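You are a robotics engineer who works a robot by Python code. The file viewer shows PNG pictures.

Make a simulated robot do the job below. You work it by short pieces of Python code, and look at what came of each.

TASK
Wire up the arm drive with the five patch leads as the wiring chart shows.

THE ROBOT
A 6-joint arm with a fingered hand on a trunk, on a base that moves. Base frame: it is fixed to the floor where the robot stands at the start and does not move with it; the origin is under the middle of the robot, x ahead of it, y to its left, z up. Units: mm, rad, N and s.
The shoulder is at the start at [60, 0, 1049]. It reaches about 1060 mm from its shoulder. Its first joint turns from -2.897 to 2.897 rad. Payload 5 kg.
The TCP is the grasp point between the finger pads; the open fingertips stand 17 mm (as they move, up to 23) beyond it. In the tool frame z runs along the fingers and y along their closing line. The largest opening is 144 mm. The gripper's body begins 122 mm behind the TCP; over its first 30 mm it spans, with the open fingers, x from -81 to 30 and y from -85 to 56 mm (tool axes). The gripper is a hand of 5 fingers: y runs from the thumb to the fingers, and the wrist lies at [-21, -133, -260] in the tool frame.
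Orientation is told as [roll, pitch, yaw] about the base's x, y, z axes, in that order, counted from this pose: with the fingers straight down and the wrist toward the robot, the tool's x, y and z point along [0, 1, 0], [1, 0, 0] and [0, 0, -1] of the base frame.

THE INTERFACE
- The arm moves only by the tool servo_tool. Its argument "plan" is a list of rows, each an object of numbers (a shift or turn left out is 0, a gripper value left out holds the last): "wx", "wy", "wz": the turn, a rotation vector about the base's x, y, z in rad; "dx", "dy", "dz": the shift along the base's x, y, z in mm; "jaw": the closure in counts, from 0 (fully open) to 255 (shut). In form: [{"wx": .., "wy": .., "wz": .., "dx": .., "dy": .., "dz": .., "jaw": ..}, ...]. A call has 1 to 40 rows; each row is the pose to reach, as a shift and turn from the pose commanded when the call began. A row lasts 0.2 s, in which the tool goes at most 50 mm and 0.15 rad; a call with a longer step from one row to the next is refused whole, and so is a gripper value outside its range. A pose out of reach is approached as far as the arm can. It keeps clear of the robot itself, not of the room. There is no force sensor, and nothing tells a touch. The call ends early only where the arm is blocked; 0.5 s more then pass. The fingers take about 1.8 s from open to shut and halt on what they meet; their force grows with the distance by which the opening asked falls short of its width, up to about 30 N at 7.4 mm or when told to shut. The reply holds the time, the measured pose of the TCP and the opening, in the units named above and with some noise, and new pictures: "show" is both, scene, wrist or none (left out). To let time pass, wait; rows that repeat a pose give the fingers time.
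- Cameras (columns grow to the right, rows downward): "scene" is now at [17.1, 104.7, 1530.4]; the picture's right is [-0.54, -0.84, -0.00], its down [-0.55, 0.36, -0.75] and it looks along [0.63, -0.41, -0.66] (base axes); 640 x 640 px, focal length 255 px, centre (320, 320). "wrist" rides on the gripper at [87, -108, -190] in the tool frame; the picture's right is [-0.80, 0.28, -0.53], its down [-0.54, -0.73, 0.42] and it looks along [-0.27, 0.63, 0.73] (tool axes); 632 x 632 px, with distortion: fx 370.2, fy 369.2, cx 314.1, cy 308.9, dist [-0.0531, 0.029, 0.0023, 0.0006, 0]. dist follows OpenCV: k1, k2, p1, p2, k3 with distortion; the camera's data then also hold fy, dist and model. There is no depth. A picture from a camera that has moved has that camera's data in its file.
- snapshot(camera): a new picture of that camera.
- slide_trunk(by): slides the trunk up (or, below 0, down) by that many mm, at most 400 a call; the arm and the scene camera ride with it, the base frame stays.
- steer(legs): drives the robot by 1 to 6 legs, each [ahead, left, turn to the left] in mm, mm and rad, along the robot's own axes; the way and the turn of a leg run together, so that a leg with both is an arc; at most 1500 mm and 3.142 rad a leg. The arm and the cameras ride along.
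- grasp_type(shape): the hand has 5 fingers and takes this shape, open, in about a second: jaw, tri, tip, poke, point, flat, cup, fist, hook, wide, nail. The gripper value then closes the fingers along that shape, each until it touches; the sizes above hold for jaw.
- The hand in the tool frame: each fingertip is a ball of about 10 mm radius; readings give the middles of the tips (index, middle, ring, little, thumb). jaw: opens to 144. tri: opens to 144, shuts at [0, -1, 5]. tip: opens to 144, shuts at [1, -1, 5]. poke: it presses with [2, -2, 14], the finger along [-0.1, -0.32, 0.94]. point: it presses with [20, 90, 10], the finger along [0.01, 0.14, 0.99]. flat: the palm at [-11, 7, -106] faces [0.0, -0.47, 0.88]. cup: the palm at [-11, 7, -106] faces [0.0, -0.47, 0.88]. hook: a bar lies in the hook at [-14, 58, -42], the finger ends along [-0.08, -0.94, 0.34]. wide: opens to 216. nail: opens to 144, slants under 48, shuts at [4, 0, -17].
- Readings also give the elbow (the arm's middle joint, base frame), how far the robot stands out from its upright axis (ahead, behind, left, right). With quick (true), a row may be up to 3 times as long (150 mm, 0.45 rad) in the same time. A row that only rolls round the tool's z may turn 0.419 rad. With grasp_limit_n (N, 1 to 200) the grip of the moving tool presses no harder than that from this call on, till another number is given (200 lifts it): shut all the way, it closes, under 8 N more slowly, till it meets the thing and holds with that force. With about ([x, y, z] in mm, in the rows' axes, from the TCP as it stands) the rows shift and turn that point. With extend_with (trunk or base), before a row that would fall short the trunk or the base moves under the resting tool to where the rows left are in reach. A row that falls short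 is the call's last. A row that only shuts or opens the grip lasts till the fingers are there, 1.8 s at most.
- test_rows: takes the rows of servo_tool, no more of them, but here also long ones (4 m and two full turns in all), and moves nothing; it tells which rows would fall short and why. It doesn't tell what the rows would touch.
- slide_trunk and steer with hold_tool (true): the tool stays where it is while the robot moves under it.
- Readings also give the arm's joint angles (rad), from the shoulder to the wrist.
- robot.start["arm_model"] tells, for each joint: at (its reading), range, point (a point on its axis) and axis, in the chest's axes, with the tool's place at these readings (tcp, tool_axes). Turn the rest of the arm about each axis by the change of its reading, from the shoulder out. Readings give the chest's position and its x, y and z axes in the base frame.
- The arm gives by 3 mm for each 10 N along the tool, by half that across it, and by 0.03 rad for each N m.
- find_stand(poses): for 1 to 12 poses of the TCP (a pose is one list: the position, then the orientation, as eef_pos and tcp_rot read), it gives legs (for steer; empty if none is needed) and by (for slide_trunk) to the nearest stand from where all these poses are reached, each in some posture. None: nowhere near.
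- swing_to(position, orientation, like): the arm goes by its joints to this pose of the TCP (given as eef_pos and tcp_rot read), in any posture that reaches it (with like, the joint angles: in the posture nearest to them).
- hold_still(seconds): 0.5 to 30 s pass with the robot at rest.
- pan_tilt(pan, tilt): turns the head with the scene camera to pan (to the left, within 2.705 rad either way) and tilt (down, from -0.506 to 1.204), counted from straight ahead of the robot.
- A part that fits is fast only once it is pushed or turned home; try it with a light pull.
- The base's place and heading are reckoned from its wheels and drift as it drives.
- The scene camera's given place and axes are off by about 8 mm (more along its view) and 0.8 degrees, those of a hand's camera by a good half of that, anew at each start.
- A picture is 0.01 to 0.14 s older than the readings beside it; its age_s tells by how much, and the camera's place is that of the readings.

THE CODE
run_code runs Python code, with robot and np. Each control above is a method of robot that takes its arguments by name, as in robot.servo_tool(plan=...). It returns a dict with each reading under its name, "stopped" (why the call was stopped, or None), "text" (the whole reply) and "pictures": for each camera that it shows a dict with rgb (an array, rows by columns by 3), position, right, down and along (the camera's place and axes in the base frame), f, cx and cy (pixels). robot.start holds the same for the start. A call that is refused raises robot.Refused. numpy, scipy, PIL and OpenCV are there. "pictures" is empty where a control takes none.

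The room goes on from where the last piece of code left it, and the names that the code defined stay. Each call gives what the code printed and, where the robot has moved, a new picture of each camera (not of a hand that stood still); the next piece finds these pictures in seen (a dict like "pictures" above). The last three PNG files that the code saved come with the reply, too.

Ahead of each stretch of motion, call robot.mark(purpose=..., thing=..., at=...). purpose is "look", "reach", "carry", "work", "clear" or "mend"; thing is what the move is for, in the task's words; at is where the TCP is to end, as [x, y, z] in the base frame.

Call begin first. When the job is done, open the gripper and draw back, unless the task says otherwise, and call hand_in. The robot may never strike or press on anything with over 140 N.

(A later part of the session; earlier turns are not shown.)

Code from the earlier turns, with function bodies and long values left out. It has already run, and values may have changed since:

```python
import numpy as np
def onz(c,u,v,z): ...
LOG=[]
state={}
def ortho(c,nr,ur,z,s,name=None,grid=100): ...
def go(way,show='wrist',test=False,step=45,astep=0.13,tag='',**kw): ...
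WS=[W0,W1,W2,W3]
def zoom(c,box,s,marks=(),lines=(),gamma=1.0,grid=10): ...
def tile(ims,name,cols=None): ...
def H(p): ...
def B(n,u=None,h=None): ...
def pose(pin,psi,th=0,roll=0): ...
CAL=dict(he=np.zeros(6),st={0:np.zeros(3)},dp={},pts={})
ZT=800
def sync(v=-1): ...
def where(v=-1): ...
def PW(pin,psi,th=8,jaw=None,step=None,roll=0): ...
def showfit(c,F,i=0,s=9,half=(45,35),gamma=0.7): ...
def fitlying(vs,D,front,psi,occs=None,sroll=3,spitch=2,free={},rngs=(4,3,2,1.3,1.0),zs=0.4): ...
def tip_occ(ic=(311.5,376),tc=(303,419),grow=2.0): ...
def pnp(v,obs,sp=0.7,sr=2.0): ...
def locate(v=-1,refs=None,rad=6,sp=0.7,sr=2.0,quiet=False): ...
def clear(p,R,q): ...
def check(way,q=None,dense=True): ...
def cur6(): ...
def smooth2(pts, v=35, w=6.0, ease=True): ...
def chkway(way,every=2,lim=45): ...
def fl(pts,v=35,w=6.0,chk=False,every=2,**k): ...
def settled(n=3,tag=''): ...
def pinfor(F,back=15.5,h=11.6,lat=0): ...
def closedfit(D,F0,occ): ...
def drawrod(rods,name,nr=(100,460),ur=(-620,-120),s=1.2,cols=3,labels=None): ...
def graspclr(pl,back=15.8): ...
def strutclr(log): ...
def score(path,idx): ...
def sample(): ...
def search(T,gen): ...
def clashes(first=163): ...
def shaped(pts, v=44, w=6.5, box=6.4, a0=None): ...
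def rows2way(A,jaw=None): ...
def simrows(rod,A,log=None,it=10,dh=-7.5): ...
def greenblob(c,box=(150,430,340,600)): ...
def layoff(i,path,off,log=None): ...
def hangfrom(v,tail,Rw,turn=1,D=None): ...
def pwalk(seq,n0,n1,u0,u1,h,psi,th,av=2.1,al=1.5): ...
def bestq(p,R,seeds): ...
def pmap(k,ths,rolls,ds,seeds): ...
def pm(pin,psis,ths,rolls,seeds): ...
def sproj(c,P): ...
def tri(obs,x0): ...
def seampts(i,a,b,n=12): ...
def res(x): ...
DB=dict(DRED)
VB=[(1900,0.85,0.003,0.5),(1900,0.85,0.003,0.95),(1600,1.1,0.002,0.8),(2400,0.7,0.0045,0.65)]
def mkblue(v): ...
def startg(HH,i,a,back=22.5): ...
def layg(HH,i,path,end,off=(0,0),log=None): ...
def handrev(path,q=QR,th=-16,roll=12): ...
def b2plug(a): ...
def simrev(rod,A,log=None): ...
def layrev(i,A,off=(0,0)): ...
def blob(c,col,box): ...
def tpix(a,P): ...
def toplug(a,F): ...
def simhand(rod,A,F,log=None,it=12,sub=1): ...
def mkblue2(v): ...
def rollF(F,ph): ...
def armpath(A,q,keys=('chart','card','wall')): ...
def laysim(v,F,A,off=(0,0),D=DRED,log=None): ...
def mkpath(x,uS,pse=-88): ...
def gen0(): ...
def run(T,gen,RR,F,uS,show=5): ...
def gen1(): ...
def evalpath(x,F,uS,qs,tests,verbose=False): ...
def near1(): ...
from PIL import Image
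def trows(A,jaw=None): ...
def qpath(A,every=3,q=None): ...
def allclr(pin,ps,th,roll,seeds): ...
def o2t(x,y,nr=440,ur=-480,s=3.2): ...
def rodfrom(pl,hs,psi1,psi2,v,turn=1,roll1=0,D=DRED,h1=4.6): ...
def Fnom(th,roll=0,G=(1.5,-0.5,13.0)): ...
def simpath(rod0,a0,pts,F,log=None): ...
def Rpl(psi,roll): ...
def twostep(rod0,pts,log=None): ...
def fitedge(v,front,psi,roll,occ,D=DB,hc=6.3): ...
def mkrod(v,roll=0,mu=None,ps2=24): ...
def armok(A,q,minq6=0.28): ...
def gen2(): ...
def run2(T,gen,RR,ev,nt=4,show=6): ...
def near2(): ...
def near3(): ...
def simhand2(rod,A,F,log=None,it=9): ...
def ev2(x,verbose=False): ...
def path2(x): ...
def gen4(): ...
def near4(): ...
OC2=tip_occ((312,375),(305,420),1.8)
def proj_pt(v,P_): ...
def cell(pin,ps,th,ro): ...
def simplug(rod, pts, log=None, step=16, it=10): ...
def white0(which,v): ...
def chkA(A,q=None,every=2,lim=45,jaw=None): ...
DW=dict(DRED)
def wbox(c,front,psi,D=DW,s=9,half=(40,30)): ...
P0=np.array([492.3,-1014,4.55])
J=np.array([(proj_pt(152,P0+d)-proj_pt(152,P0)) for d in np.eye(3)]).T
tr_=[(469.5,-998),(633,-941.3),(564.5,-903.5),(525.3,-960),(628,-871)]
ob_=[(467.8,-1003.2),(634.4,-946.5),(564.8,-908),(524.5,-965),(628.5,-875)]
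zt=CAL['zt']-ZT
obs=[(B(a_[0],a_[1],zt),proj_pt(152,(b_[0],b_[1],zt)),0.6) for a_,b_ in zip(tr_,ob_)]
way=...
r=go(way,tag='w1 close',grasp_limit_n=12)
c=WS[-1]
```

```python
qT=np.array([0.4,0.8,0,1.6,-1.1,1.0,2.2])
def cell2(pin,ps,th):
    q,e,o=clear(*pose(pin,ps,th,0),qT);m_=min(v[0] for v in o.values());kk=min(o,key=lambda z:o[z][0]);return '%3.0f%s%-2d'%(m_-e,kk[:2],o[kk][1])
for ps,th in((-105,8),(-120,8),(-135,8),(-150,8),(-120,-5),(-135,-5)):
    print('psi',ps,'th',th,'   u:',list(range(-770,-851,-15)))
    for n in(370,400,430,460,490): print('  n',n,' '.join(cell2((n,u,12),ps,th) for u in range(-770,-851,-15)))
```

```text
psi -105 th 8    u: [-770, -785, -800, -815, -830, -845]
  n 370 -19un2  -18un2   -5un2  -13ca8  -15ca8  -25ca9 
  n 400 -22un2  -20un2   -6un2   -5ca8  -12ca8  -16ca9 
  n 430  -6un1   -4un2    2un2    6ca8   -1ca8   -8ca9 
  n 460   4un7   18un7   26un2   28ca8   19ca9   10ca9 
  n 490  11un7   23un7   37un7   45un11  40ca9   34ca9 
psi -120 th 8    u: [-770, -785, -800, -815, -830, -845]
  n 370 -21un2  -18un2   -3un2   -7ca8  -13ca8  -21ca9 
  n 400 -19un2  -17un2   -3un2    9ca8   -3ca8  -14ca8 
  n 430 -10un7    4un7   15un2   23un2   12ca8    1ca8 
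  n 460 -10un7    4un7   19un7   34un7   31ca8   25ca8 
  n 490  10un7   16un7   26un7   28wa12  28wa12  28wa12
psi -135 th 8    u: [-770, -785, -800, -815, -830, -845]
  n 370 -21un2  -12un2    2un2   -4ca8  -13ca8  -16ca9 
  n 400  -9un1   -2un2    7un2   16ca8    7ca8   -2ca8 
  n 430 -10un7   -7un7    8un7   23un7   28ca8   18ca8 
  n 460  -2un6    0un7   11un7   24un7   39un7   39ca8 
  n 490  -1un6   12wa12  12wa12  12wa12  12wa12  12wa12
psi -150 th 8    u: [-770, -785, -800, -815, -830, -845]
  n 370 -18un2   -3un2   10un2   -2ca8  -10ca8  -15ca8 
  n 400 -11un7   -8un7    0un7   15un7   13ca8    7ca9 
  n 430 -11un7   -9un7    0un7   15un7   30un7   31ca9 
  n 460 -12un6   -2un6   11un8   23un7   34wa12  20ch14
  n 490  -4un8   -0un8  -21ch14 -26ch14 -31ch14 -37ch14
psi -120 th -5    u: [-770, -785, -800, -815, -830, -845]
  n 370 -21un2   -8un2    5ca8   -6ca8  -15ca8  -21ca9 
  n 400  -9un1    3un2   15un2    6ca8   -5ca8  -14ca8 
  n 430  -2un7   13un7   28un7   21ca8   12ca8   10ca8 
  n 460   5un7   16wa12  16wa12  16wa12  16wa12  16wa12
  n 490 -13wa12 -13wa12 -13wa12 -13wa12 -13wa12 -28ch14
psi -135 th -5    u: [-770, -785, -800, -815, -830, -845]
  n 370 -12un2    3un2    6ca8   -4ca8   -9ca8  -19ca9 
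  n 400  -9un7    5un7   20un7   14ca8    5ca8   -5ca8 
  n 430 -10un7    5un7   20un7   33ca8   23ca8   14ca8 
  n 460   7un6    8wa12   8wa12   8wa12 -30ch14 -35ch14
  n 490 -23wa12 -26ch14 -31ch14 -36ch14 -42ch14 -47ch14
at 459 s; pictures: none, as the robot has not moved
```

```python
pD=[(493,-1008,14,-19.5,-50,0),(499,-965,17,-20,-50,0),(517,-850,19,-24,-48,0),(523,-742,16,-26,-48,0),(522.5,-748,11.5,-26,-50,0)]
A2=shaped(pD,v=30,w=7,box=1.5);q=chkA(A2,lim=35);print(trows(A2))
for ro in(0,10):
    A3=shaped([(523,-747,30,-26,-46,0),(524,-750,40,-22,-20,ro),(522,-754,36,-14,4,ro*0.6),(519,-756,31,-12,8,0)],v=35,w=7,box=1.2,a0=A2[-1]);chkA(A3,q,every=1,lim=35)
out=[];lab=[]
for v in VB:
    rod,n0=white0('a',v)
    simplug(rod,[(492.3,-1015.5,4.6,0,0,0),(493,-1012,8,-12,0,0),(499,-969,11,-13,0,0),(517,-854,13,-17,0,0),(523,-746,10,-19,0,0),(522,-752,4.6,-19,0,0)]);out.append(rod.P.copy());lab.append(str(rod.plug().round()))
drawrod(out,'a.png',nr=(390,660),ur=(-1230,-700),s=0.8,cols=2,labels=lab)
```

```text
0 [  494 -1003    13   -20   -50     0] [ 0.57  1.26  1.06 -1.96  0.57  0.91] e0 {'units': '22(12)', 'card': '17(2)'}
2 [ 502 -947   18  -20  -50    0] [ 0.49  1.2   1.17 -1.97  0.66  0.96] e0 {'units': '19(12)', 'card': '34(0)'}
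4 [ 512 -889   19  -23  -49    0] [ 0.4   1.16  1.23 -1.9   0.75  0.94] e0 {}
6 [ 519 -826   19  -25  -48    0] [ 0.3   1.14  1.28 -1.84  0.85  0.94] e0 {}
8 [ 522 -757   18  -26  -48    0] [ 0.19  1.12  1.32 -1.8   0.95  0.94] e0 {}
10 [ 522 -748   12  -26  -50    0] [ 0.17  1.15  1.3  -1.81  1.    0.93] e0 {'wall': '34(8)'}
(11, 'every row is in reach\nfingertips at the last pose, as now bent (base frame): [[1015.0, -537.0, 813.0], [1033.0, -482.0, 877.0], [1027.0, -485.0, 901.0], [1024.0, -489.0, 919.0], [991.0, -520.0, 815.0]]')
0 [ 523 -747   23  -26  -47    0] [ 0.18  1.1   1.34 -1.77  0.95  0.94] e0 {'wall': '35(8)'}
1 [ 523 -747   34  -26  -40    0] [ 0.22  1.02  1.4  -1.7   0.81  0.99] e0 {}
2 [ 524 -748   38  -25  -34    0] [ 0.27  0.96  1.45 -1.63  0.66  1.04] e0 {}
3 [ 524 -749   39  -23  -27    0] [ 0.32  0.92  1.49 -1.55  0.5   1.07] e0 {}
4 [ 524 -750   40  -22  -20    0] [ 0.37  0.89  1.51 -1.42  0.34  1.03] e0 {}
5 [ 524 -751   40  -20  -14    0] [ 0.43  0.88  1.51 -1.1   0.19  0.8 ] e0 {}
6 [ 523 -752   39  -18   -7    0] [ 0.49  0.88  1.5  -0.01  0.12 -0.26] e0 {}
7 [ 523 -753   37  -16   -1    0] [ 0.55  0.9   1.47  0.75  0.24 -1.08] e0 {}
8 [ 521 -755   34  -13    5    0] [ 0.6   0.94  1.41  0.88  0.41 -1.31] e0 {'card': '26(11)'}
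9 [ 519 -756   31  -12    8    0] [ 0.63  0.96  1.38  0.89  0.48 -1.36] e0 {'card': '12(11)'}
0 [ 523 -747   23  -26  -47    0] [ 0.18  1.1   1.33 -1.77  0.95  0.94] e0 {'wall': '35(8)'}
1 [ 523 -747   34  -26  -41    1] [ 0.22  1.03  1.37 -1.66  0.83  0.94] e0 {}
2 [ 524 -748   37  -25  -35    4] [ 0.26  1.    1.36 -1.48  0.74  0.84] e0 {}
3 [ 524 -749   39  -24  -29    7] [ 0.3   0.98  1.32 -1.23  0.67  0.66] e0 {}
4 [ 524 -750   40  -23  -23   10] [ 0.34  0.97  1.3  -0.98  0.6   0.45] e0 {}
5 [ 524 -750   40  -21  -16   10] [ 0.4   0.96  1.31 -0.71  0.52  0.25] e0 {}
6 [ 524 -751   39  -19  -10    9] [ 0.45  0.95  1.32 -0.35  0.45 -0.07] e0 {}
7 [ 523 -752   38  -17   -3    8] [ 0.51  0.95  1.31  0.05  0.44 -0.48] e0 {}
8 [ 522 -754   36  -15    3    6] [ 0.56  0.97  1.31  0.38  0.48 -0.83] e0 {}
9 [ 520 -755   33  -13    7    3] [ 0.61  0.97  1.35  0.71  0.48 -1.17] e0 {'card': '18(11)'}
10 [ 519 -756   31  -12    8    0] [ 0.63  0.96  1.38  0.89  0.48 -1.36] e0 {'card': '12(11)'}
at 459 s; pictures: scene, wrist, a.png
```

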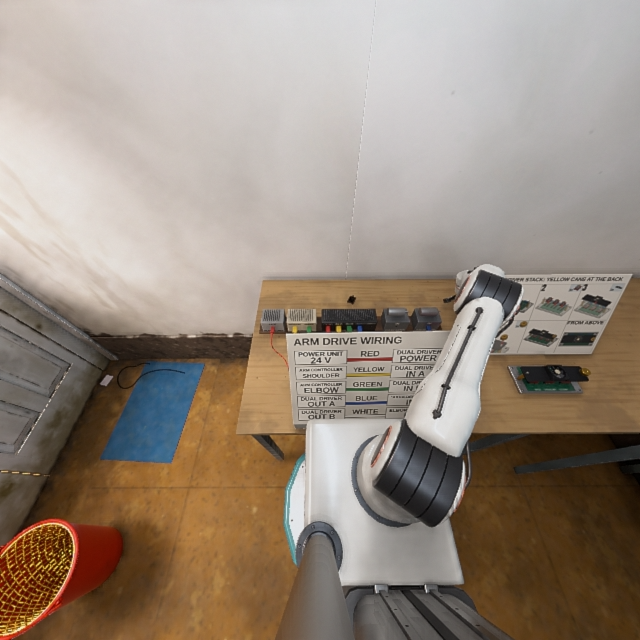

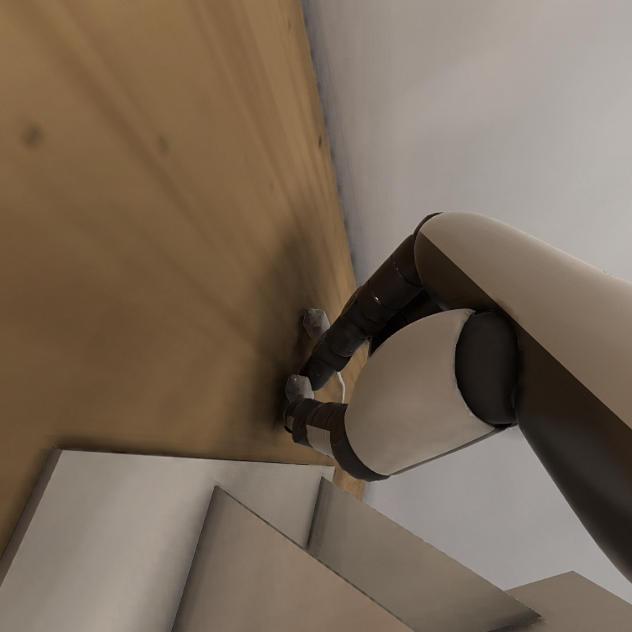

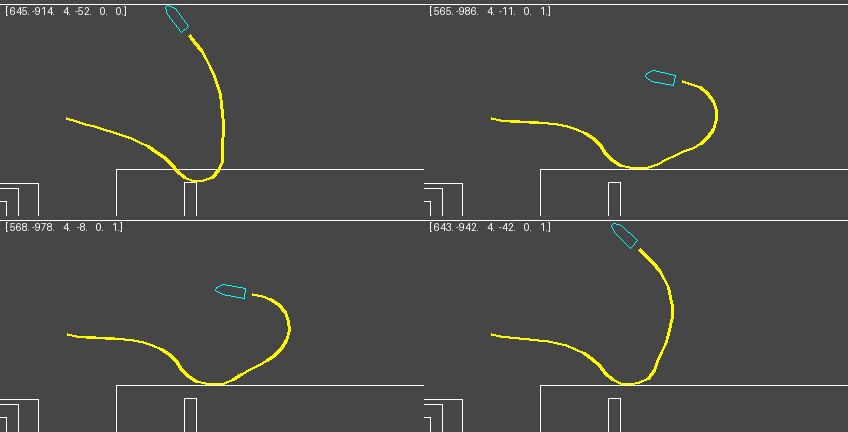

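```python
pD=[(493,-1008,14,-19.5,-50,0),(499,-965,17,-20,-50,0),(518,-840,19,-24,-48,0),(526,-706,17,-27,-48,0),(524,-714,12,-27,-50,0)]
fl(pD,v=28,w=7,chk=True,every=3)
robot.mark(purpose='carry',thing='first white plug, out from behind the card',at=[float(x) for x in pose((524,-714,12),-27,-50)[0]])
r=fl(pD,v=28,w=7,show='both',tag='w1 drag');settled();locate(refs=[117,118,150,151],sp=2,sr=4,rad=10);print(r['fingertips'])
Image.fromarray(r['pictures']['scene']['rgb'][250:400,380:580]).resize((1200,900),Image.LANCZOS).save('s.png')
```

```text
14 rows
0 [  493. -1006.    14.] [ 0.58  1.26  0.    1.05 -1.96  0.57  0.91] err 0 {'units': '24(12)', 'card': '18(2)'}
3 [ 504. -934.   18.] [ 0.47  1.19  0.    1.19 -1.97  0.68  0.96] err 0 {'units': '22(12)', 'card': '40(0)'}
6 [ 516. -855.   19.] [ 0.35  1.15  0.    1.26 -1.87  0.8   0.94] err 0 {'wall': '44(8)'}
9 [ 523. -760.   19.] [ 0.2   1.12  0.    1.31 -1.79  0.95  0.93] err 0 {'wall': '34(8)'}
12 [ 526. -706.   17.] [ 0.11  1.12  0.    1.31 -1.75  1.03  0.92] err 0 {'wall': '30(8)'}
13 [ 524. -714.   12.] [ 0.11  1.15  0.    1.29 -1.77  1.06  0.91] err 0 {'wall': '31(8)'}
t 462.6 T [ 525.6 -712.8   17.8] err [-1.  -1.   1.8] [-3.  3. -6.] w 10.6 q [0.106, 1.15, 0.0, 1.283, -1.765, 1.072, 0.894]
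W 154
settled after 1 d 0.0027
locate 154 specks 4 obs 4 med 0.07 dp [ 1.927  2.239 -0.096 -0.507  0.357 -0.123] sd [0.11  0.2   0.185 1.165 2.169 0.943]
pin [ 523.81 -712.52   11.87] psi -27.39 th -50.22 roll -0.03
[[2.1, 11.9, 4.1], [-11.9, -3.2, -83.1], [-36.1, -6.0, -92.9], [-52.9, -7.2, -100.1], [0.0, -15.7, 4.1]]
at 463 s; pictures: scene, wrist, s.png
```

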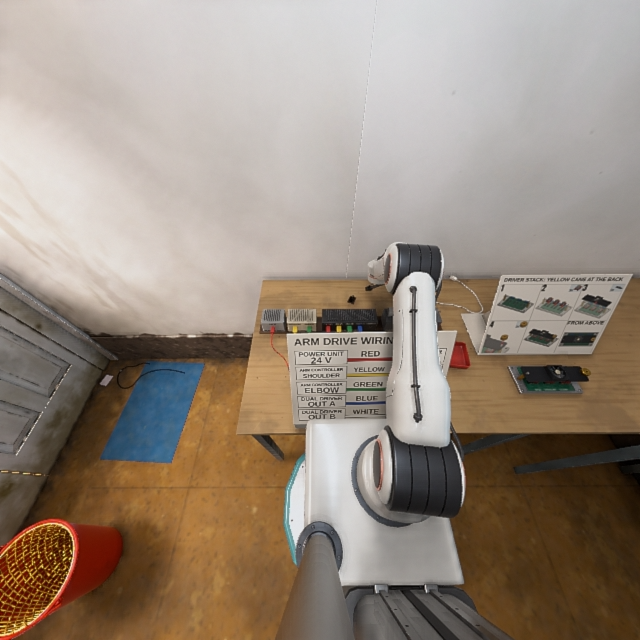

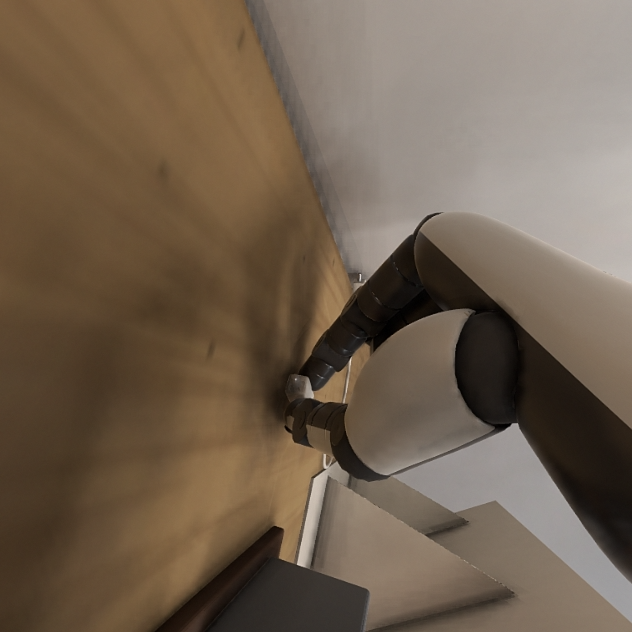

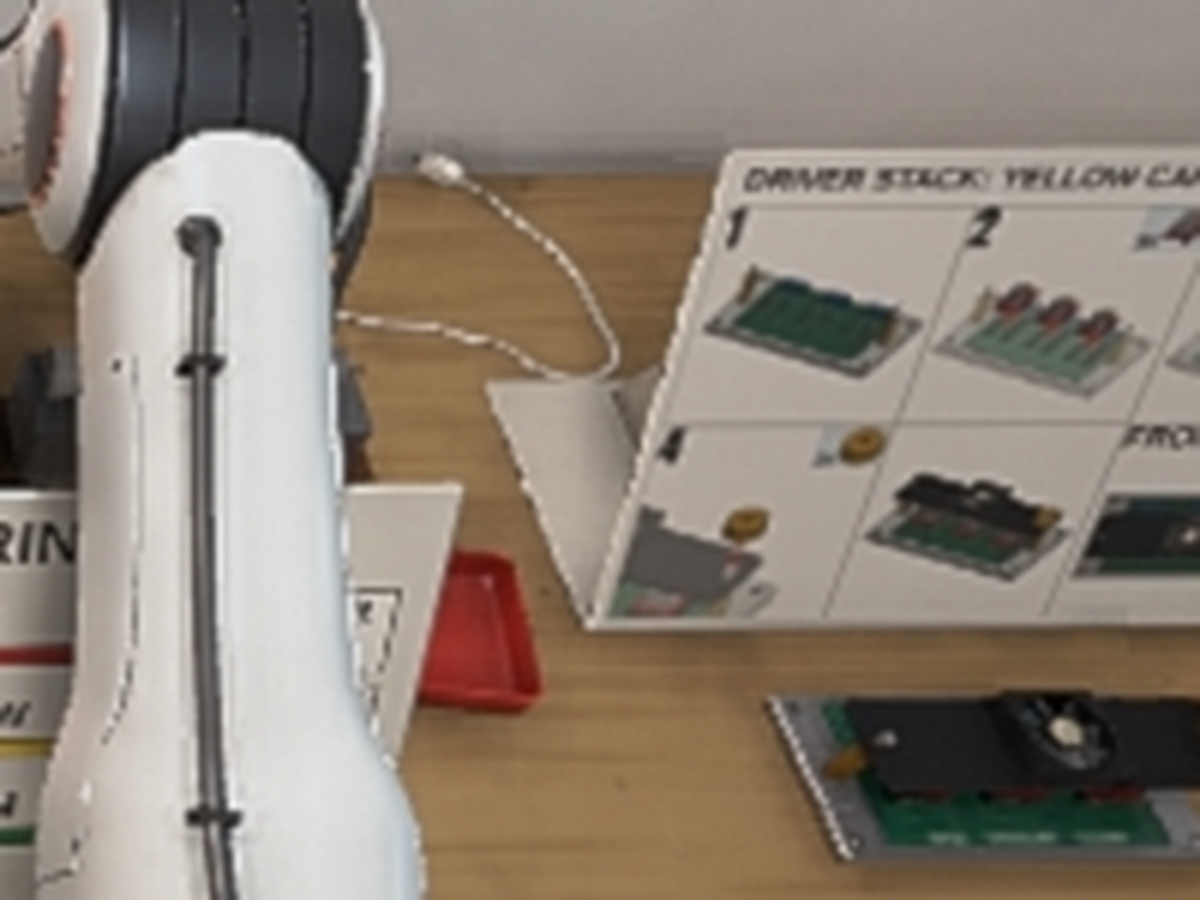

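```python
sync();a=cur6()
robot.mark(purpose='reach',thing='first white plug, upright grip',at=[float(x) for x in pose((521,-719,12),-20,8)[0]])
way=[PW((a[0],a[1],11.3),a[3],a[4],204)]+smooth2([(524,-712,30,-27,-46,0),(524,-715,41,-25,-20,9),(521,-718,37,-21,4,5),(518,-718,31,-20,8,0)],35,7)
chkway(way,every=2)
r=go(way,astep=0.15,tag='w2 pre',show='both');settled();locate(refs=[113,117,118,150],sp=2,sr=4,rad=10)
c=WS[-1];zoom(c,(230,320,400,470),6).save('a.png')
```

```text
0 [ 524. -713.   11.] [ 0.11  1.15  0.    1.29 -1.77  1.07  0.9 ] err 0 {'wall': '31(8)'}
2 [ 524. -712.   32.] [ 0.15  1.04  0.    1.38 -1.69  0.93  0.95] err 0 {'wall': '35(8)'}
4 [ 524. -714.   40.] [ 0.23  0.97  0.    1.37 -1.32  0.73  0.78] err 0 {'wall': '35(8)'}
6 [ 524. -715.   41.] [ 0.33  0.93  0.    1.37 -0.86  0.55  0.48] err 0 {'wall': '40(8)'}
8 [ 522. -718.   39.] [ 0.45  0.89  0.    1.43 -0.1   0.34 -0.15] err 0 {}
10 [ 519. -718.   33.] [ 0.54  0.89  0.    1.5   0.84  0.29 -1.06] err 0 {'units': '35(2)'}
11 [ 518. -718.   31.] [ 0.55  0.89  0.    1.54  1.1   0.29 -1.32] err 0 {'units': '29(2)'}
t 466.4 T [ 518.4 -721.4   37.3] err [-0.2 -1.4  1.5] [-4. -7. -5.] w 29.8 q [0.546, 0.878, 0.0, 1.545, 1.145, 0.283, -1.347]
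W 155
settled after 1 d 0.0033
locate 155 specks 3 obs 15 med 0.31 dp [ 0.835  0.126 -0.117  0.435 -0.973  0.234] sd [0.268 0.224 0.478 2.73  3.277 1.63 ]
pin [ 517.58 -718.86   32.33] psi -20.23 th 8.16 roll 0.51
at 466 s; pictures: scene, wrist, a.png
```

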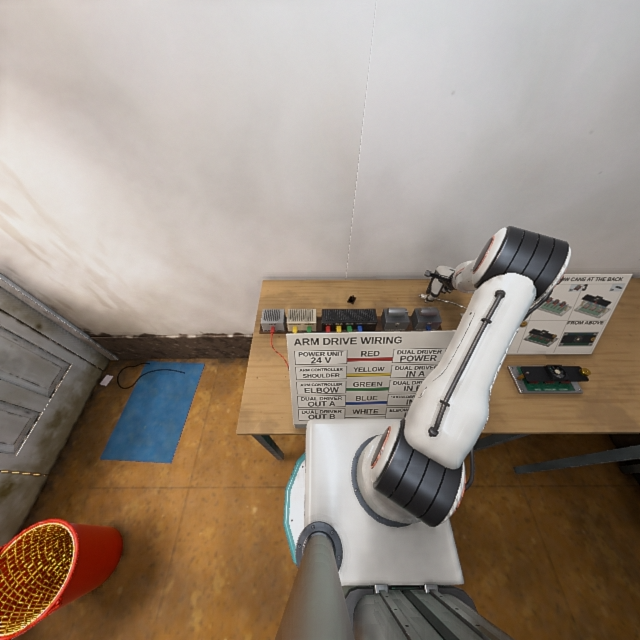

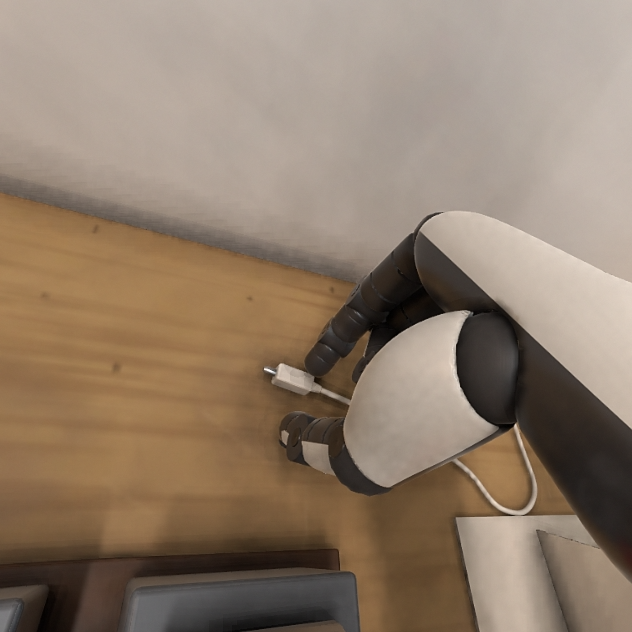

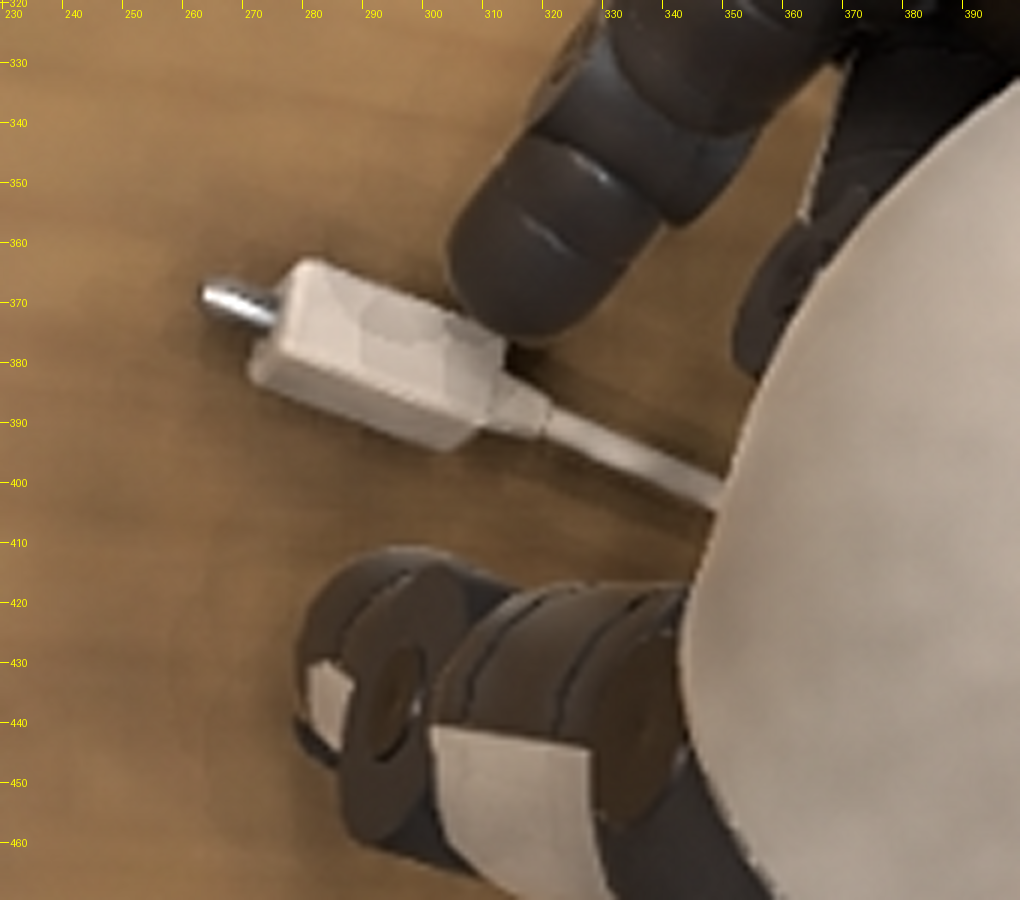

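```python
c=WS[155];f0=H(onz(c,277,372,ZT+7));r0=H(onz(c,310,386,ZT+7));ps0=np.degrees(np.arctan2(*(f0-r0)[[1,0]]))-90
occ=tip_occ((316,364),(299,431),1.5)
FW=fitlying([155],DW,f0,ps0,occs=[occ],sroll=2,free=dict(L=1,W=0.5,l=0.6));a1=showfit(c,FW)
FW=fitlying([155],DW,f0,ps0,occs=[occ],sroll=4);tile([a1,showfit(c,FW)],'a.png',cols=2);print(pinfor(FW,16.8,11,-0.5))
ortho(c,(400,660),(-1020,-660),ZT+1,3,'o.png',50)
```

```text
front [ 540.61 -707.16    4.48] psi -11.6 pitch up 2.4 roll -0.5 cost 27/106 {'L': 26.12, 'W': 12.12, 'l': 8.81}
front [ 540.55 -707.03    4.4 ] psi -9.9 pitch up 4.3 roll -3.9 cost 31/105 {}
[ 537.164 -723.488   11.   ]
at 466 s; pictures: a.png, o.png
```

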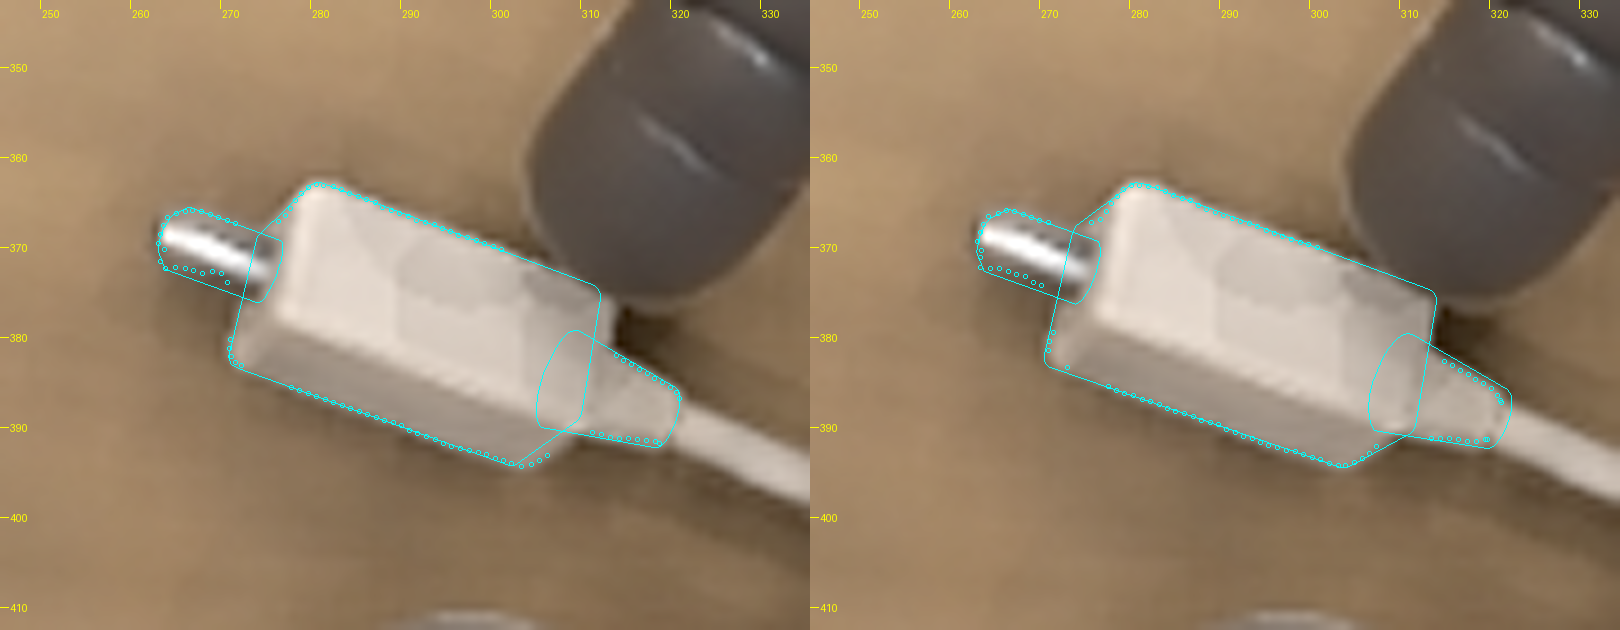

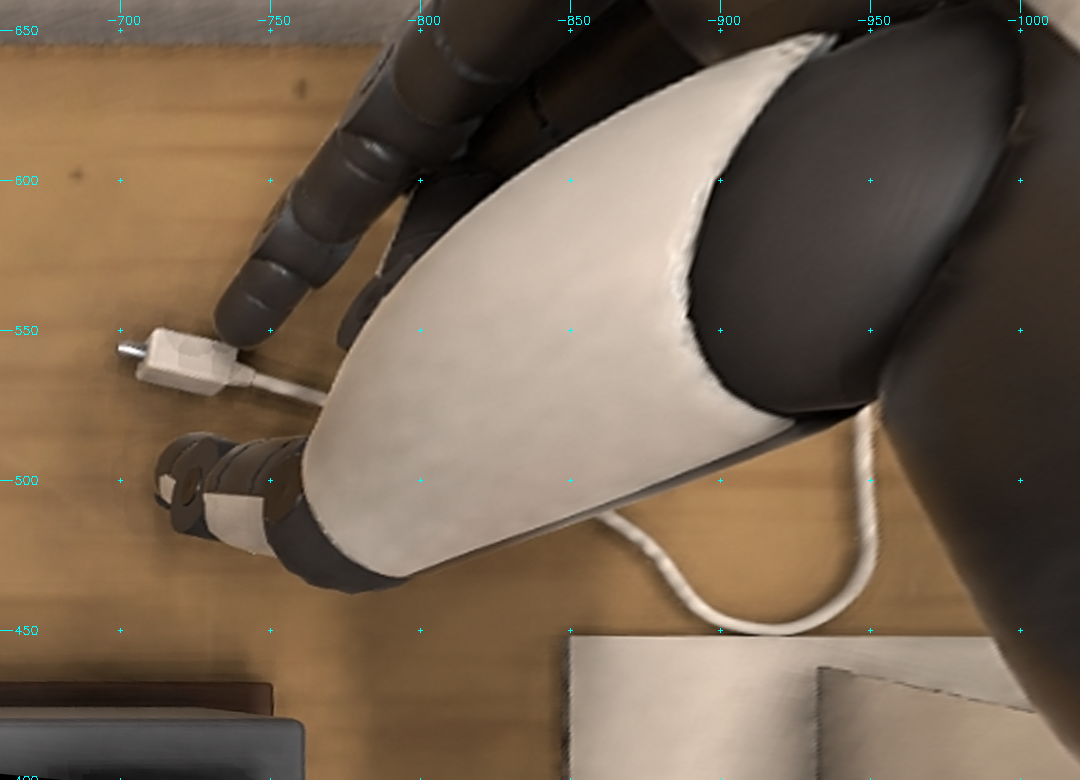

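```python
DW=dict(DB);FW=fitlying([155],DW,f0,-12,occs=[occ],sroll=2,spitch=0.7);sync();g=pinfor(FW,16.8,11,-0.5);ps=FW['psi'];print(g)
way=[PW((g[0]-5,g[1]+1,29),ps-2,8,206),PW((g[0],g[1],22),ps,8,207),PW((g[0],g[1],14),ps,8,209),PW((g[0],g[1],10.8),ps,8,209),PW((g[0],g[1],10.8),ps,8,209)]
check(way,dense=False)
r=go(way,tag='w2 down');settled();locate(refs=[155,113],sp=1.5,sr=3);print(r['fingertips'])
c=WS[-1];FW=fitlying([len(WS)-1],DW,FW['front'],FW['psi'],occs=[tip_occ((316,366),(298,426),1.5)],sroll=2,spitch=0.7);showfit(c,FW).save('a.png');print(pinfor(FW,16.8,11,-0.5))
```

```text
front [ 540.82 -707.17    4.2 ] psi -12.7 pitch up 0.7 roll 1.7 cost 28/106 {}
[ 536.643 -723.448   11.   ]
[ 532. -722.   29.] [ 0.56  0.94  0.    1.44  0.97  0.39 -1.31] err 0 {'units': '41(2)'}
[ 537. -723.   22.] [ 0.57  0.97  0.    1.4   0.94  0.42 -1.33] err 0 {'units': '42(2)'}
[ 537. -723.   14.] [ 0.57  0.99  0.    1.39  0.97  0.41 -1.35] err 0 {'units': '40(2)'}
[ 537. -723.   11.] [ 0.57  0.99  0.    1.39  0.98  0.41 -1.36] err 0 {'units': '39(2)'}
[ 537. -723.   11.] [ 0.57  0.99  0.    1.39  0.98  0.41 -1.36] err 0 {'units': '39(2)'}
t 467.6 T [ 535.5 -724.7   16.5] err [-1.6  1.   0.9] [-3.  7.  1.] w 28.5 q [0.559, 0.984, 0.0, 1.389, 0.953, 0.407, -1.33]
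W 156
settled after 1 d 0.0020
locate 156 specks 3 obs 36 med 0.44 dp [ 0.599  0.516  0.333  0.92  -0.854  1.583] sd [0.143 0.111 0.207 1.747 2.205 0.824]
pin [ 535.47 -722.86   11.93] psi -12.62 th 7.91 roll -0.26
[[1.1, 21.6, 4.5], [-11.8, -6.0, -67.3], [-36.3, -10.2, -79.4], [-51.6, -12.1, -87.8], [0.0, -24.5, 4.3]]
front [ 540.76 -707.23    4.21] psi -13.5 pitch up 0.2 roll 1.8 cost 14/115 {}
[ 536.338 -723.444   11.   ]
at 468 s; pictures: scene, wrist, a.png
```

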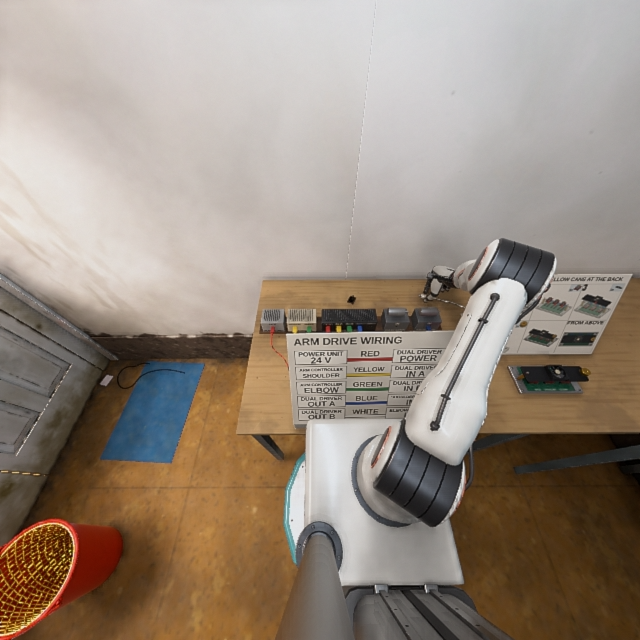

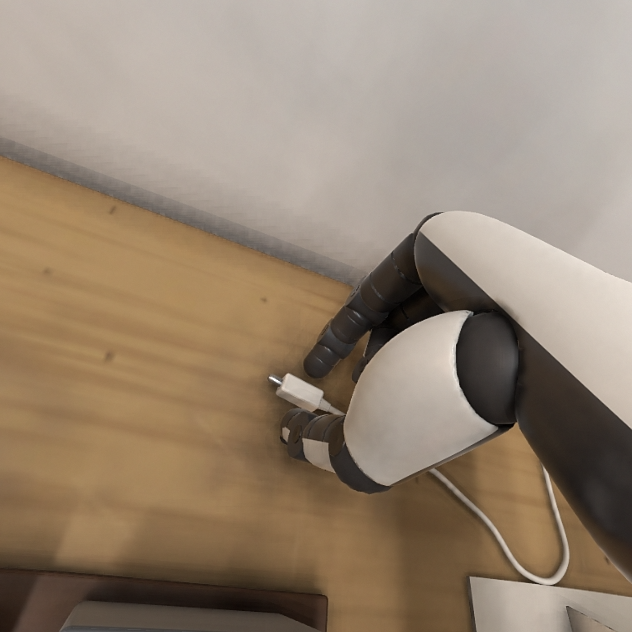

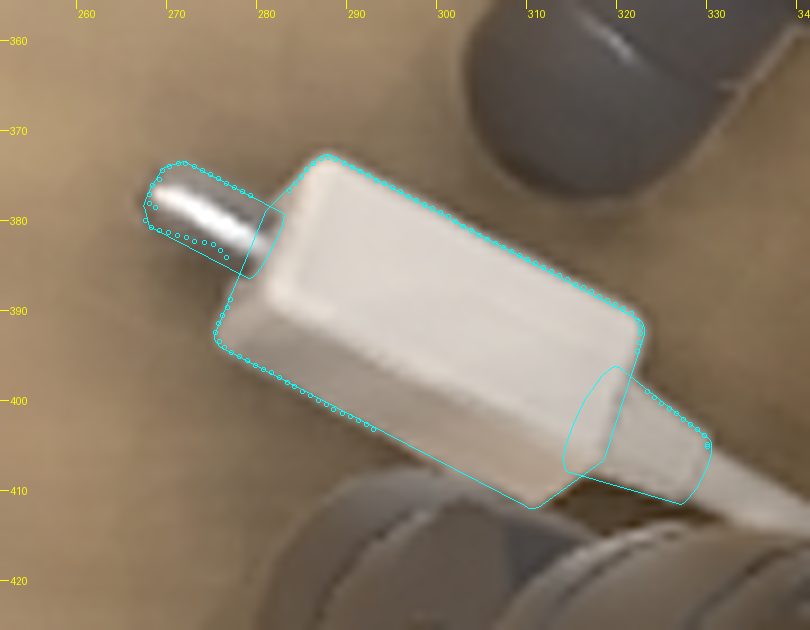

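```python
way=[PW((g[0]+0.8,g[1]-0.3,10.6),ps-0.5,8,255),PW((g[0]+0.8,g[1]-0.3,10.6),ps-0.5,8,255)]
r=go(way,tag='w2 close',grasp_limit_n=14,show='both');settled();locate(refs=[156,155],sp=1.5,sr=3);print(r['fingertips'])
c=WS[-1];FW1=closedfit(DW,FW,OC2)
ortho(c,(400,660),(-1020,-660),ZT+1,3,'o.png',50)
Image.fromarray(r['pictures']['scene']['rgb'][250:400,380:580]).resize((1200,900),Image.LANCZOS).save('s.png')
```

```text
t 468.4 T [ 537.2 -724.8   17.8] err [-0.7  1.   2.4] [-0.  6. -1.] w 22.3 q [0.557, 0.984, 0.0, 1.389, 0.949, 0.4, -1.312]
W 157
settled after 1 d 0.0027
locate 157 specks 3 obs 76 med 0.42 dp [-0.27  -0.614  0.623 -0.02  -5.301  1.027] sd [0.04  0.045 0.088 0.618 0.723 0.291]
pin [ 536.06 -723.04   12.36] psi -13.16 th 8.04 roll -0.05
[[1.2, 14.7, 2.4], [-10.8, -5.8, -75.6], [-36.8, -9.7, -86.3], [-51.4, -9.9, -94.5], [1.2, -15.3, 1.6]]
front [ 540.52 -707.78    4.18] psi -11.5 pitch up 1.3 roll 1.5 cost 11/57 {}
G [ 0.68  0.32 13.55] tip [24.6  -0.4  16.38] ypr [-1.7  6.7  1.5]
at 468 s; pictures: scene, wrist, a.png, o.png, s.png
```

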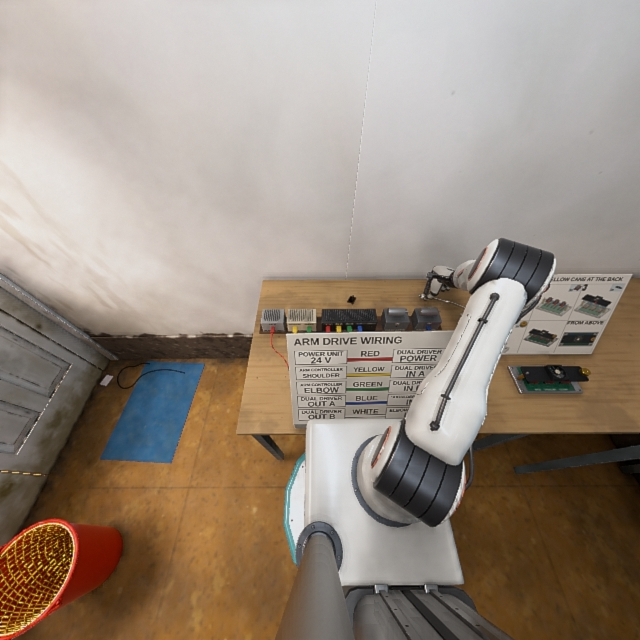

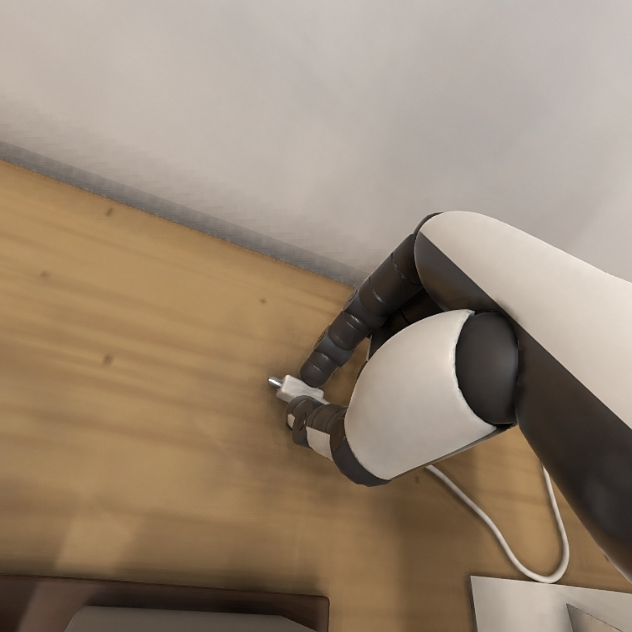

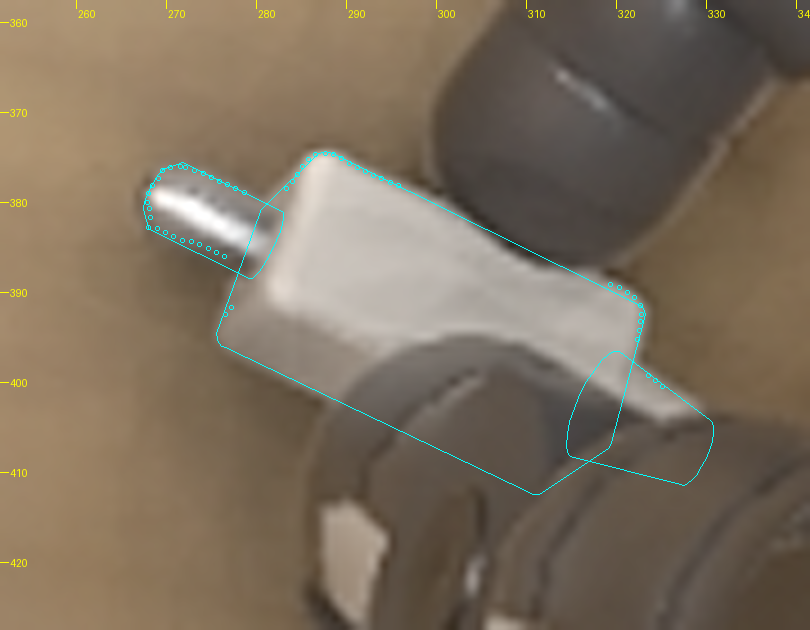

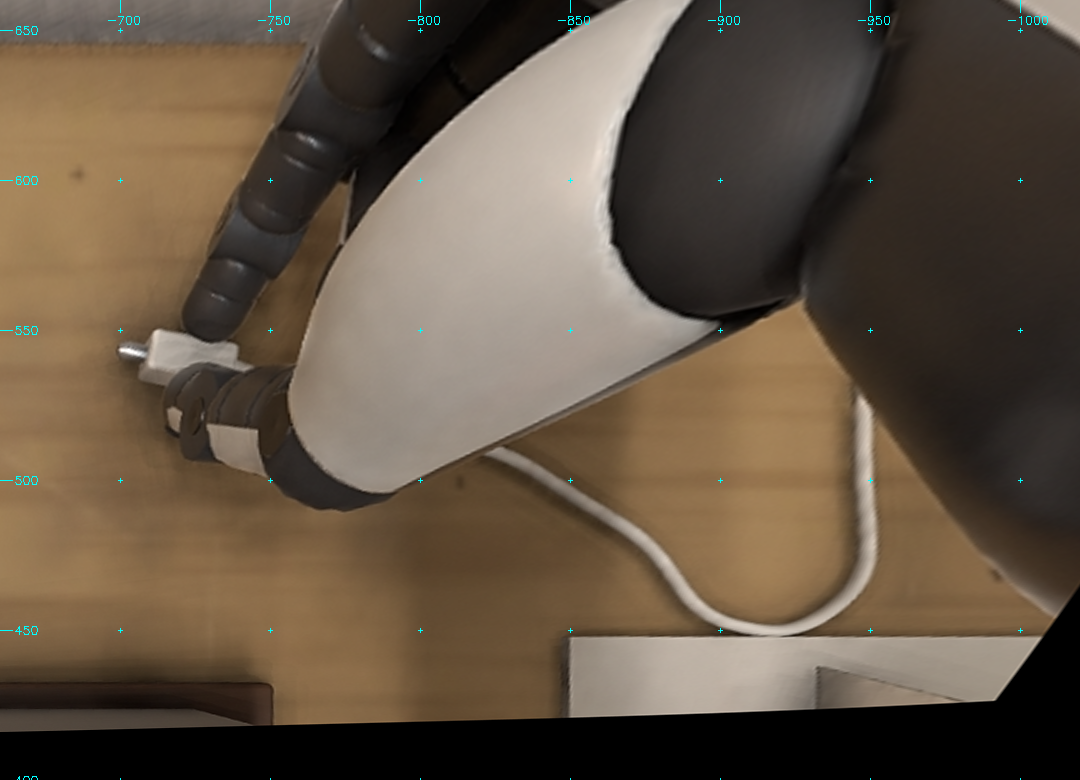

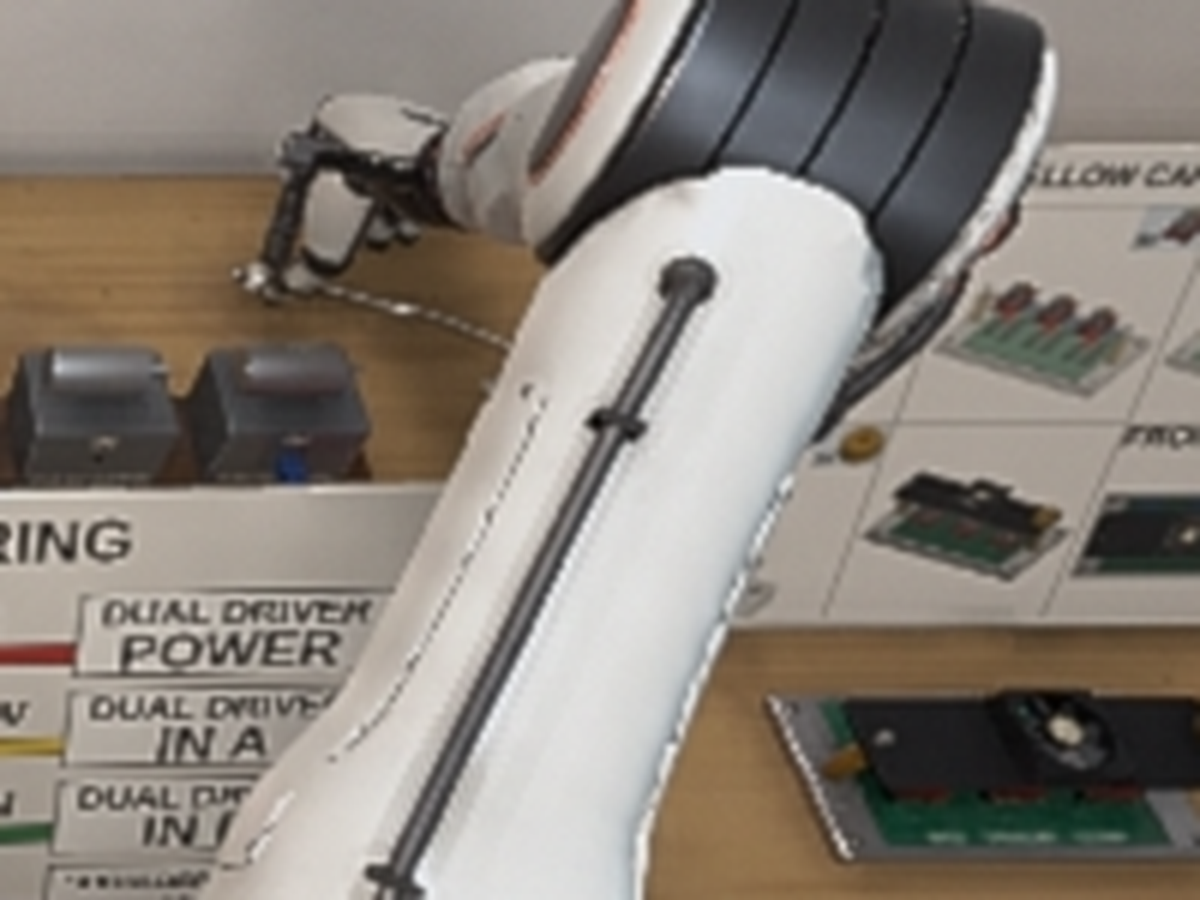

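```python
for t,r_ in LOG:
    if t.startswith('y2') and 'fingertips' in r_: ft=np.array(r_['fingertips']);print('%-14s'%t,r_['time_s'],r_['width'],ft[0].tolist(),ft[4].tolist())
tile([zoom(WS[v],(262,350,372,500),4.2,gamma=0.6) for v in(157,146,83,85)],'a.png',cols=4)
```

```text
y2 push flat   184.4 36.0 [0.3, 27.0, 6.1] [-0.2, -28.2, 3.5]
y2 close       186.1 21.1 [1.4, 15.6, 3.8] [0.2, -15.2, 2.3]
y2 close2      187.8 20.5 [0.4, 16.4, 4.0] [0.2, -13.2, 1.8]
y2 lift        189.1 20.5 [0.4, 16.4, 4.0] [0.2, -13.2, 1.8]
y2 front       192.6 20.0 [4.5, 15.7, 4.1] [0.2, -14.8, 1.7]
y2 in1         194.5 18.6 [4.5, 15.7, 4.1] [-0.3, -15.6, 3.2]
y2 in2         197.7 17.7 [1.4, 16.2, 3.7] [-0.3, -15.6, 3.2]
y2 in3         201.2 17.7 [1.4, 16.2, 3.7] [-0.8, -13.5, 2.5]
y2 in4         203.5 18.1 [1.1, 16.7, 3.9] [-5.8, -13.5, 1.7]
y2 pull        204.4 18.3 [1.4, 17.0, 4.3] [-2.3, -13.4, 3.5]
y2 open        205.9 23.9 [0.0, 21.6, 6.0] [-1.0, -22.6, 4.2]
at 468 s; pictures: a.png
```

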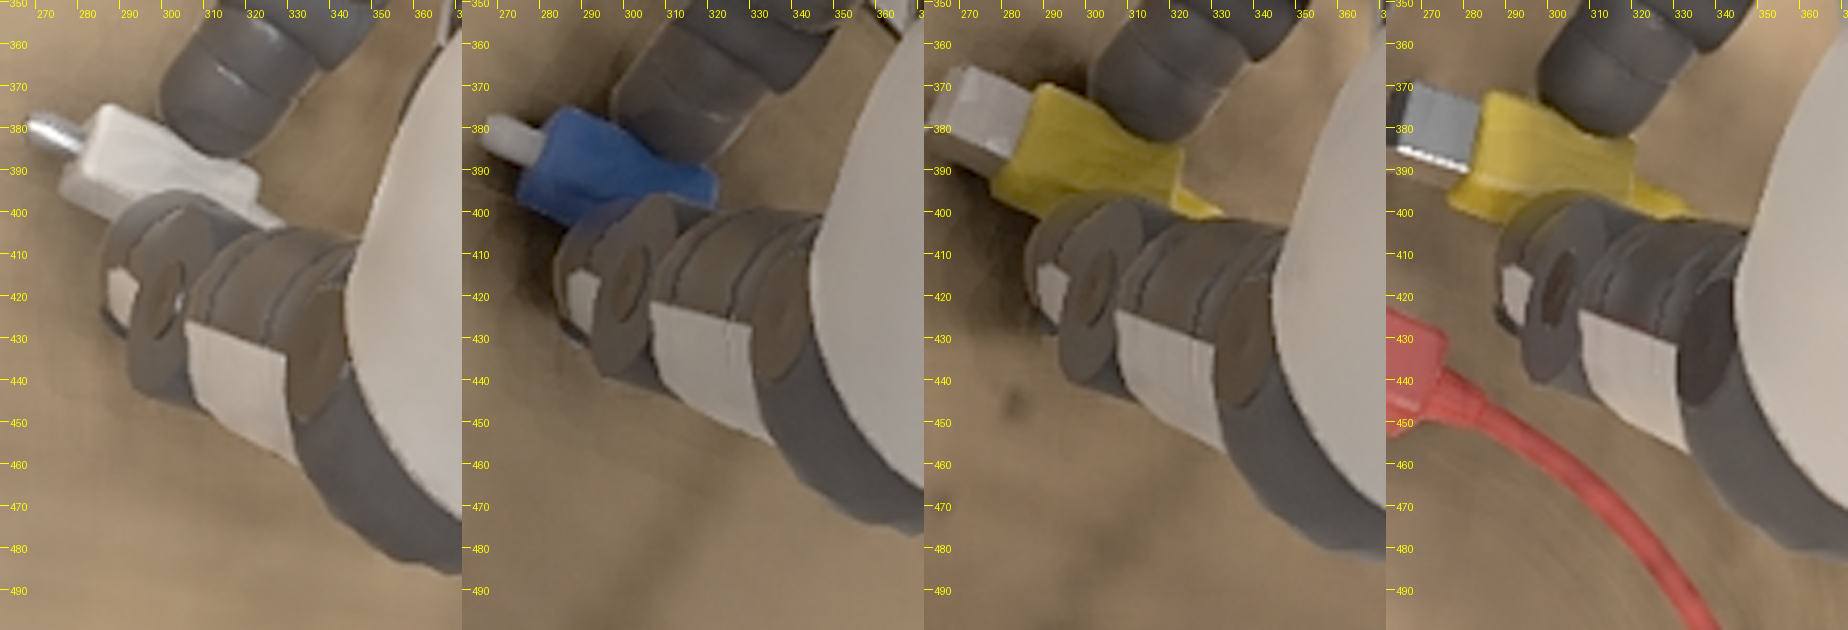

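```python
gx,gy=g[0]+0.8,g[1]-0.3
way=[PW((gx,gy,12.2),ps-0.5,8,211),PW((gx,gy,11.8),ps-0.5,8,211),PW((gx,gy,11.8),ps-0.5,8,255),PW((gx,gy,11.8),ps-0.5,8,255)]
robot.mark(purpose='mend',thing='first white plug: pinch anew',at=[float(x) for x in way[-1][0]])
r=go(way,tag='w2 close2',grasp_limit_n=14);settled();locate(refs=[157,156],sp=1.5,sr=3);print(r['fingertips'])
c=WS[-1];print([H(c['tp']+c['tR']@np.array(r['fingertips'][k])).round(1) for k in(0,4)]);FW1=closedfit(DW,FW,OC2)
```

```text
t 470.0 T [ 537.6 -724.3   18.7] err [-0.2  1.4  2.1] [-0.  6. -1.] w 16.2 q [0.555, 0.981, 0.0, 1.391, 0.948, 0.4, -1.311]
W 158
settled after 1 d 0.0061
locate 158 specks 3 obs 98 med 0.33 dp [ 1.048  0.636 -1.468 -0.347 -4.842  0.439] sd [0.031 0.037 0.073 0.505 0.575 0.238]
pin [ 536.   -722.76   13.43] psi -13.15 th 8.03 roll -0.07
[[2.3, 14.3, 3.4], [-12.0, -4.2, -79.4], [-35.6, -8.2, -90.9], [-52.1, -8.5, -98.0], [0.3, -13.3, 2.5]]
[array([ 551.1, -725.2,   15.2]), array([ 523.8, -721. ,   15.8])]
front [ 540.95 -707.99    4.2 ] psi -10.4 pitch up 0.9 roll 0.1 cost 7/52 {}
G [ 0.21  1.21 14.44] tip [24.09  0.03 17.43] ypr [-2.8  7.1  0.1]
at 470 s; pictures: scene, wrist, a.png
```

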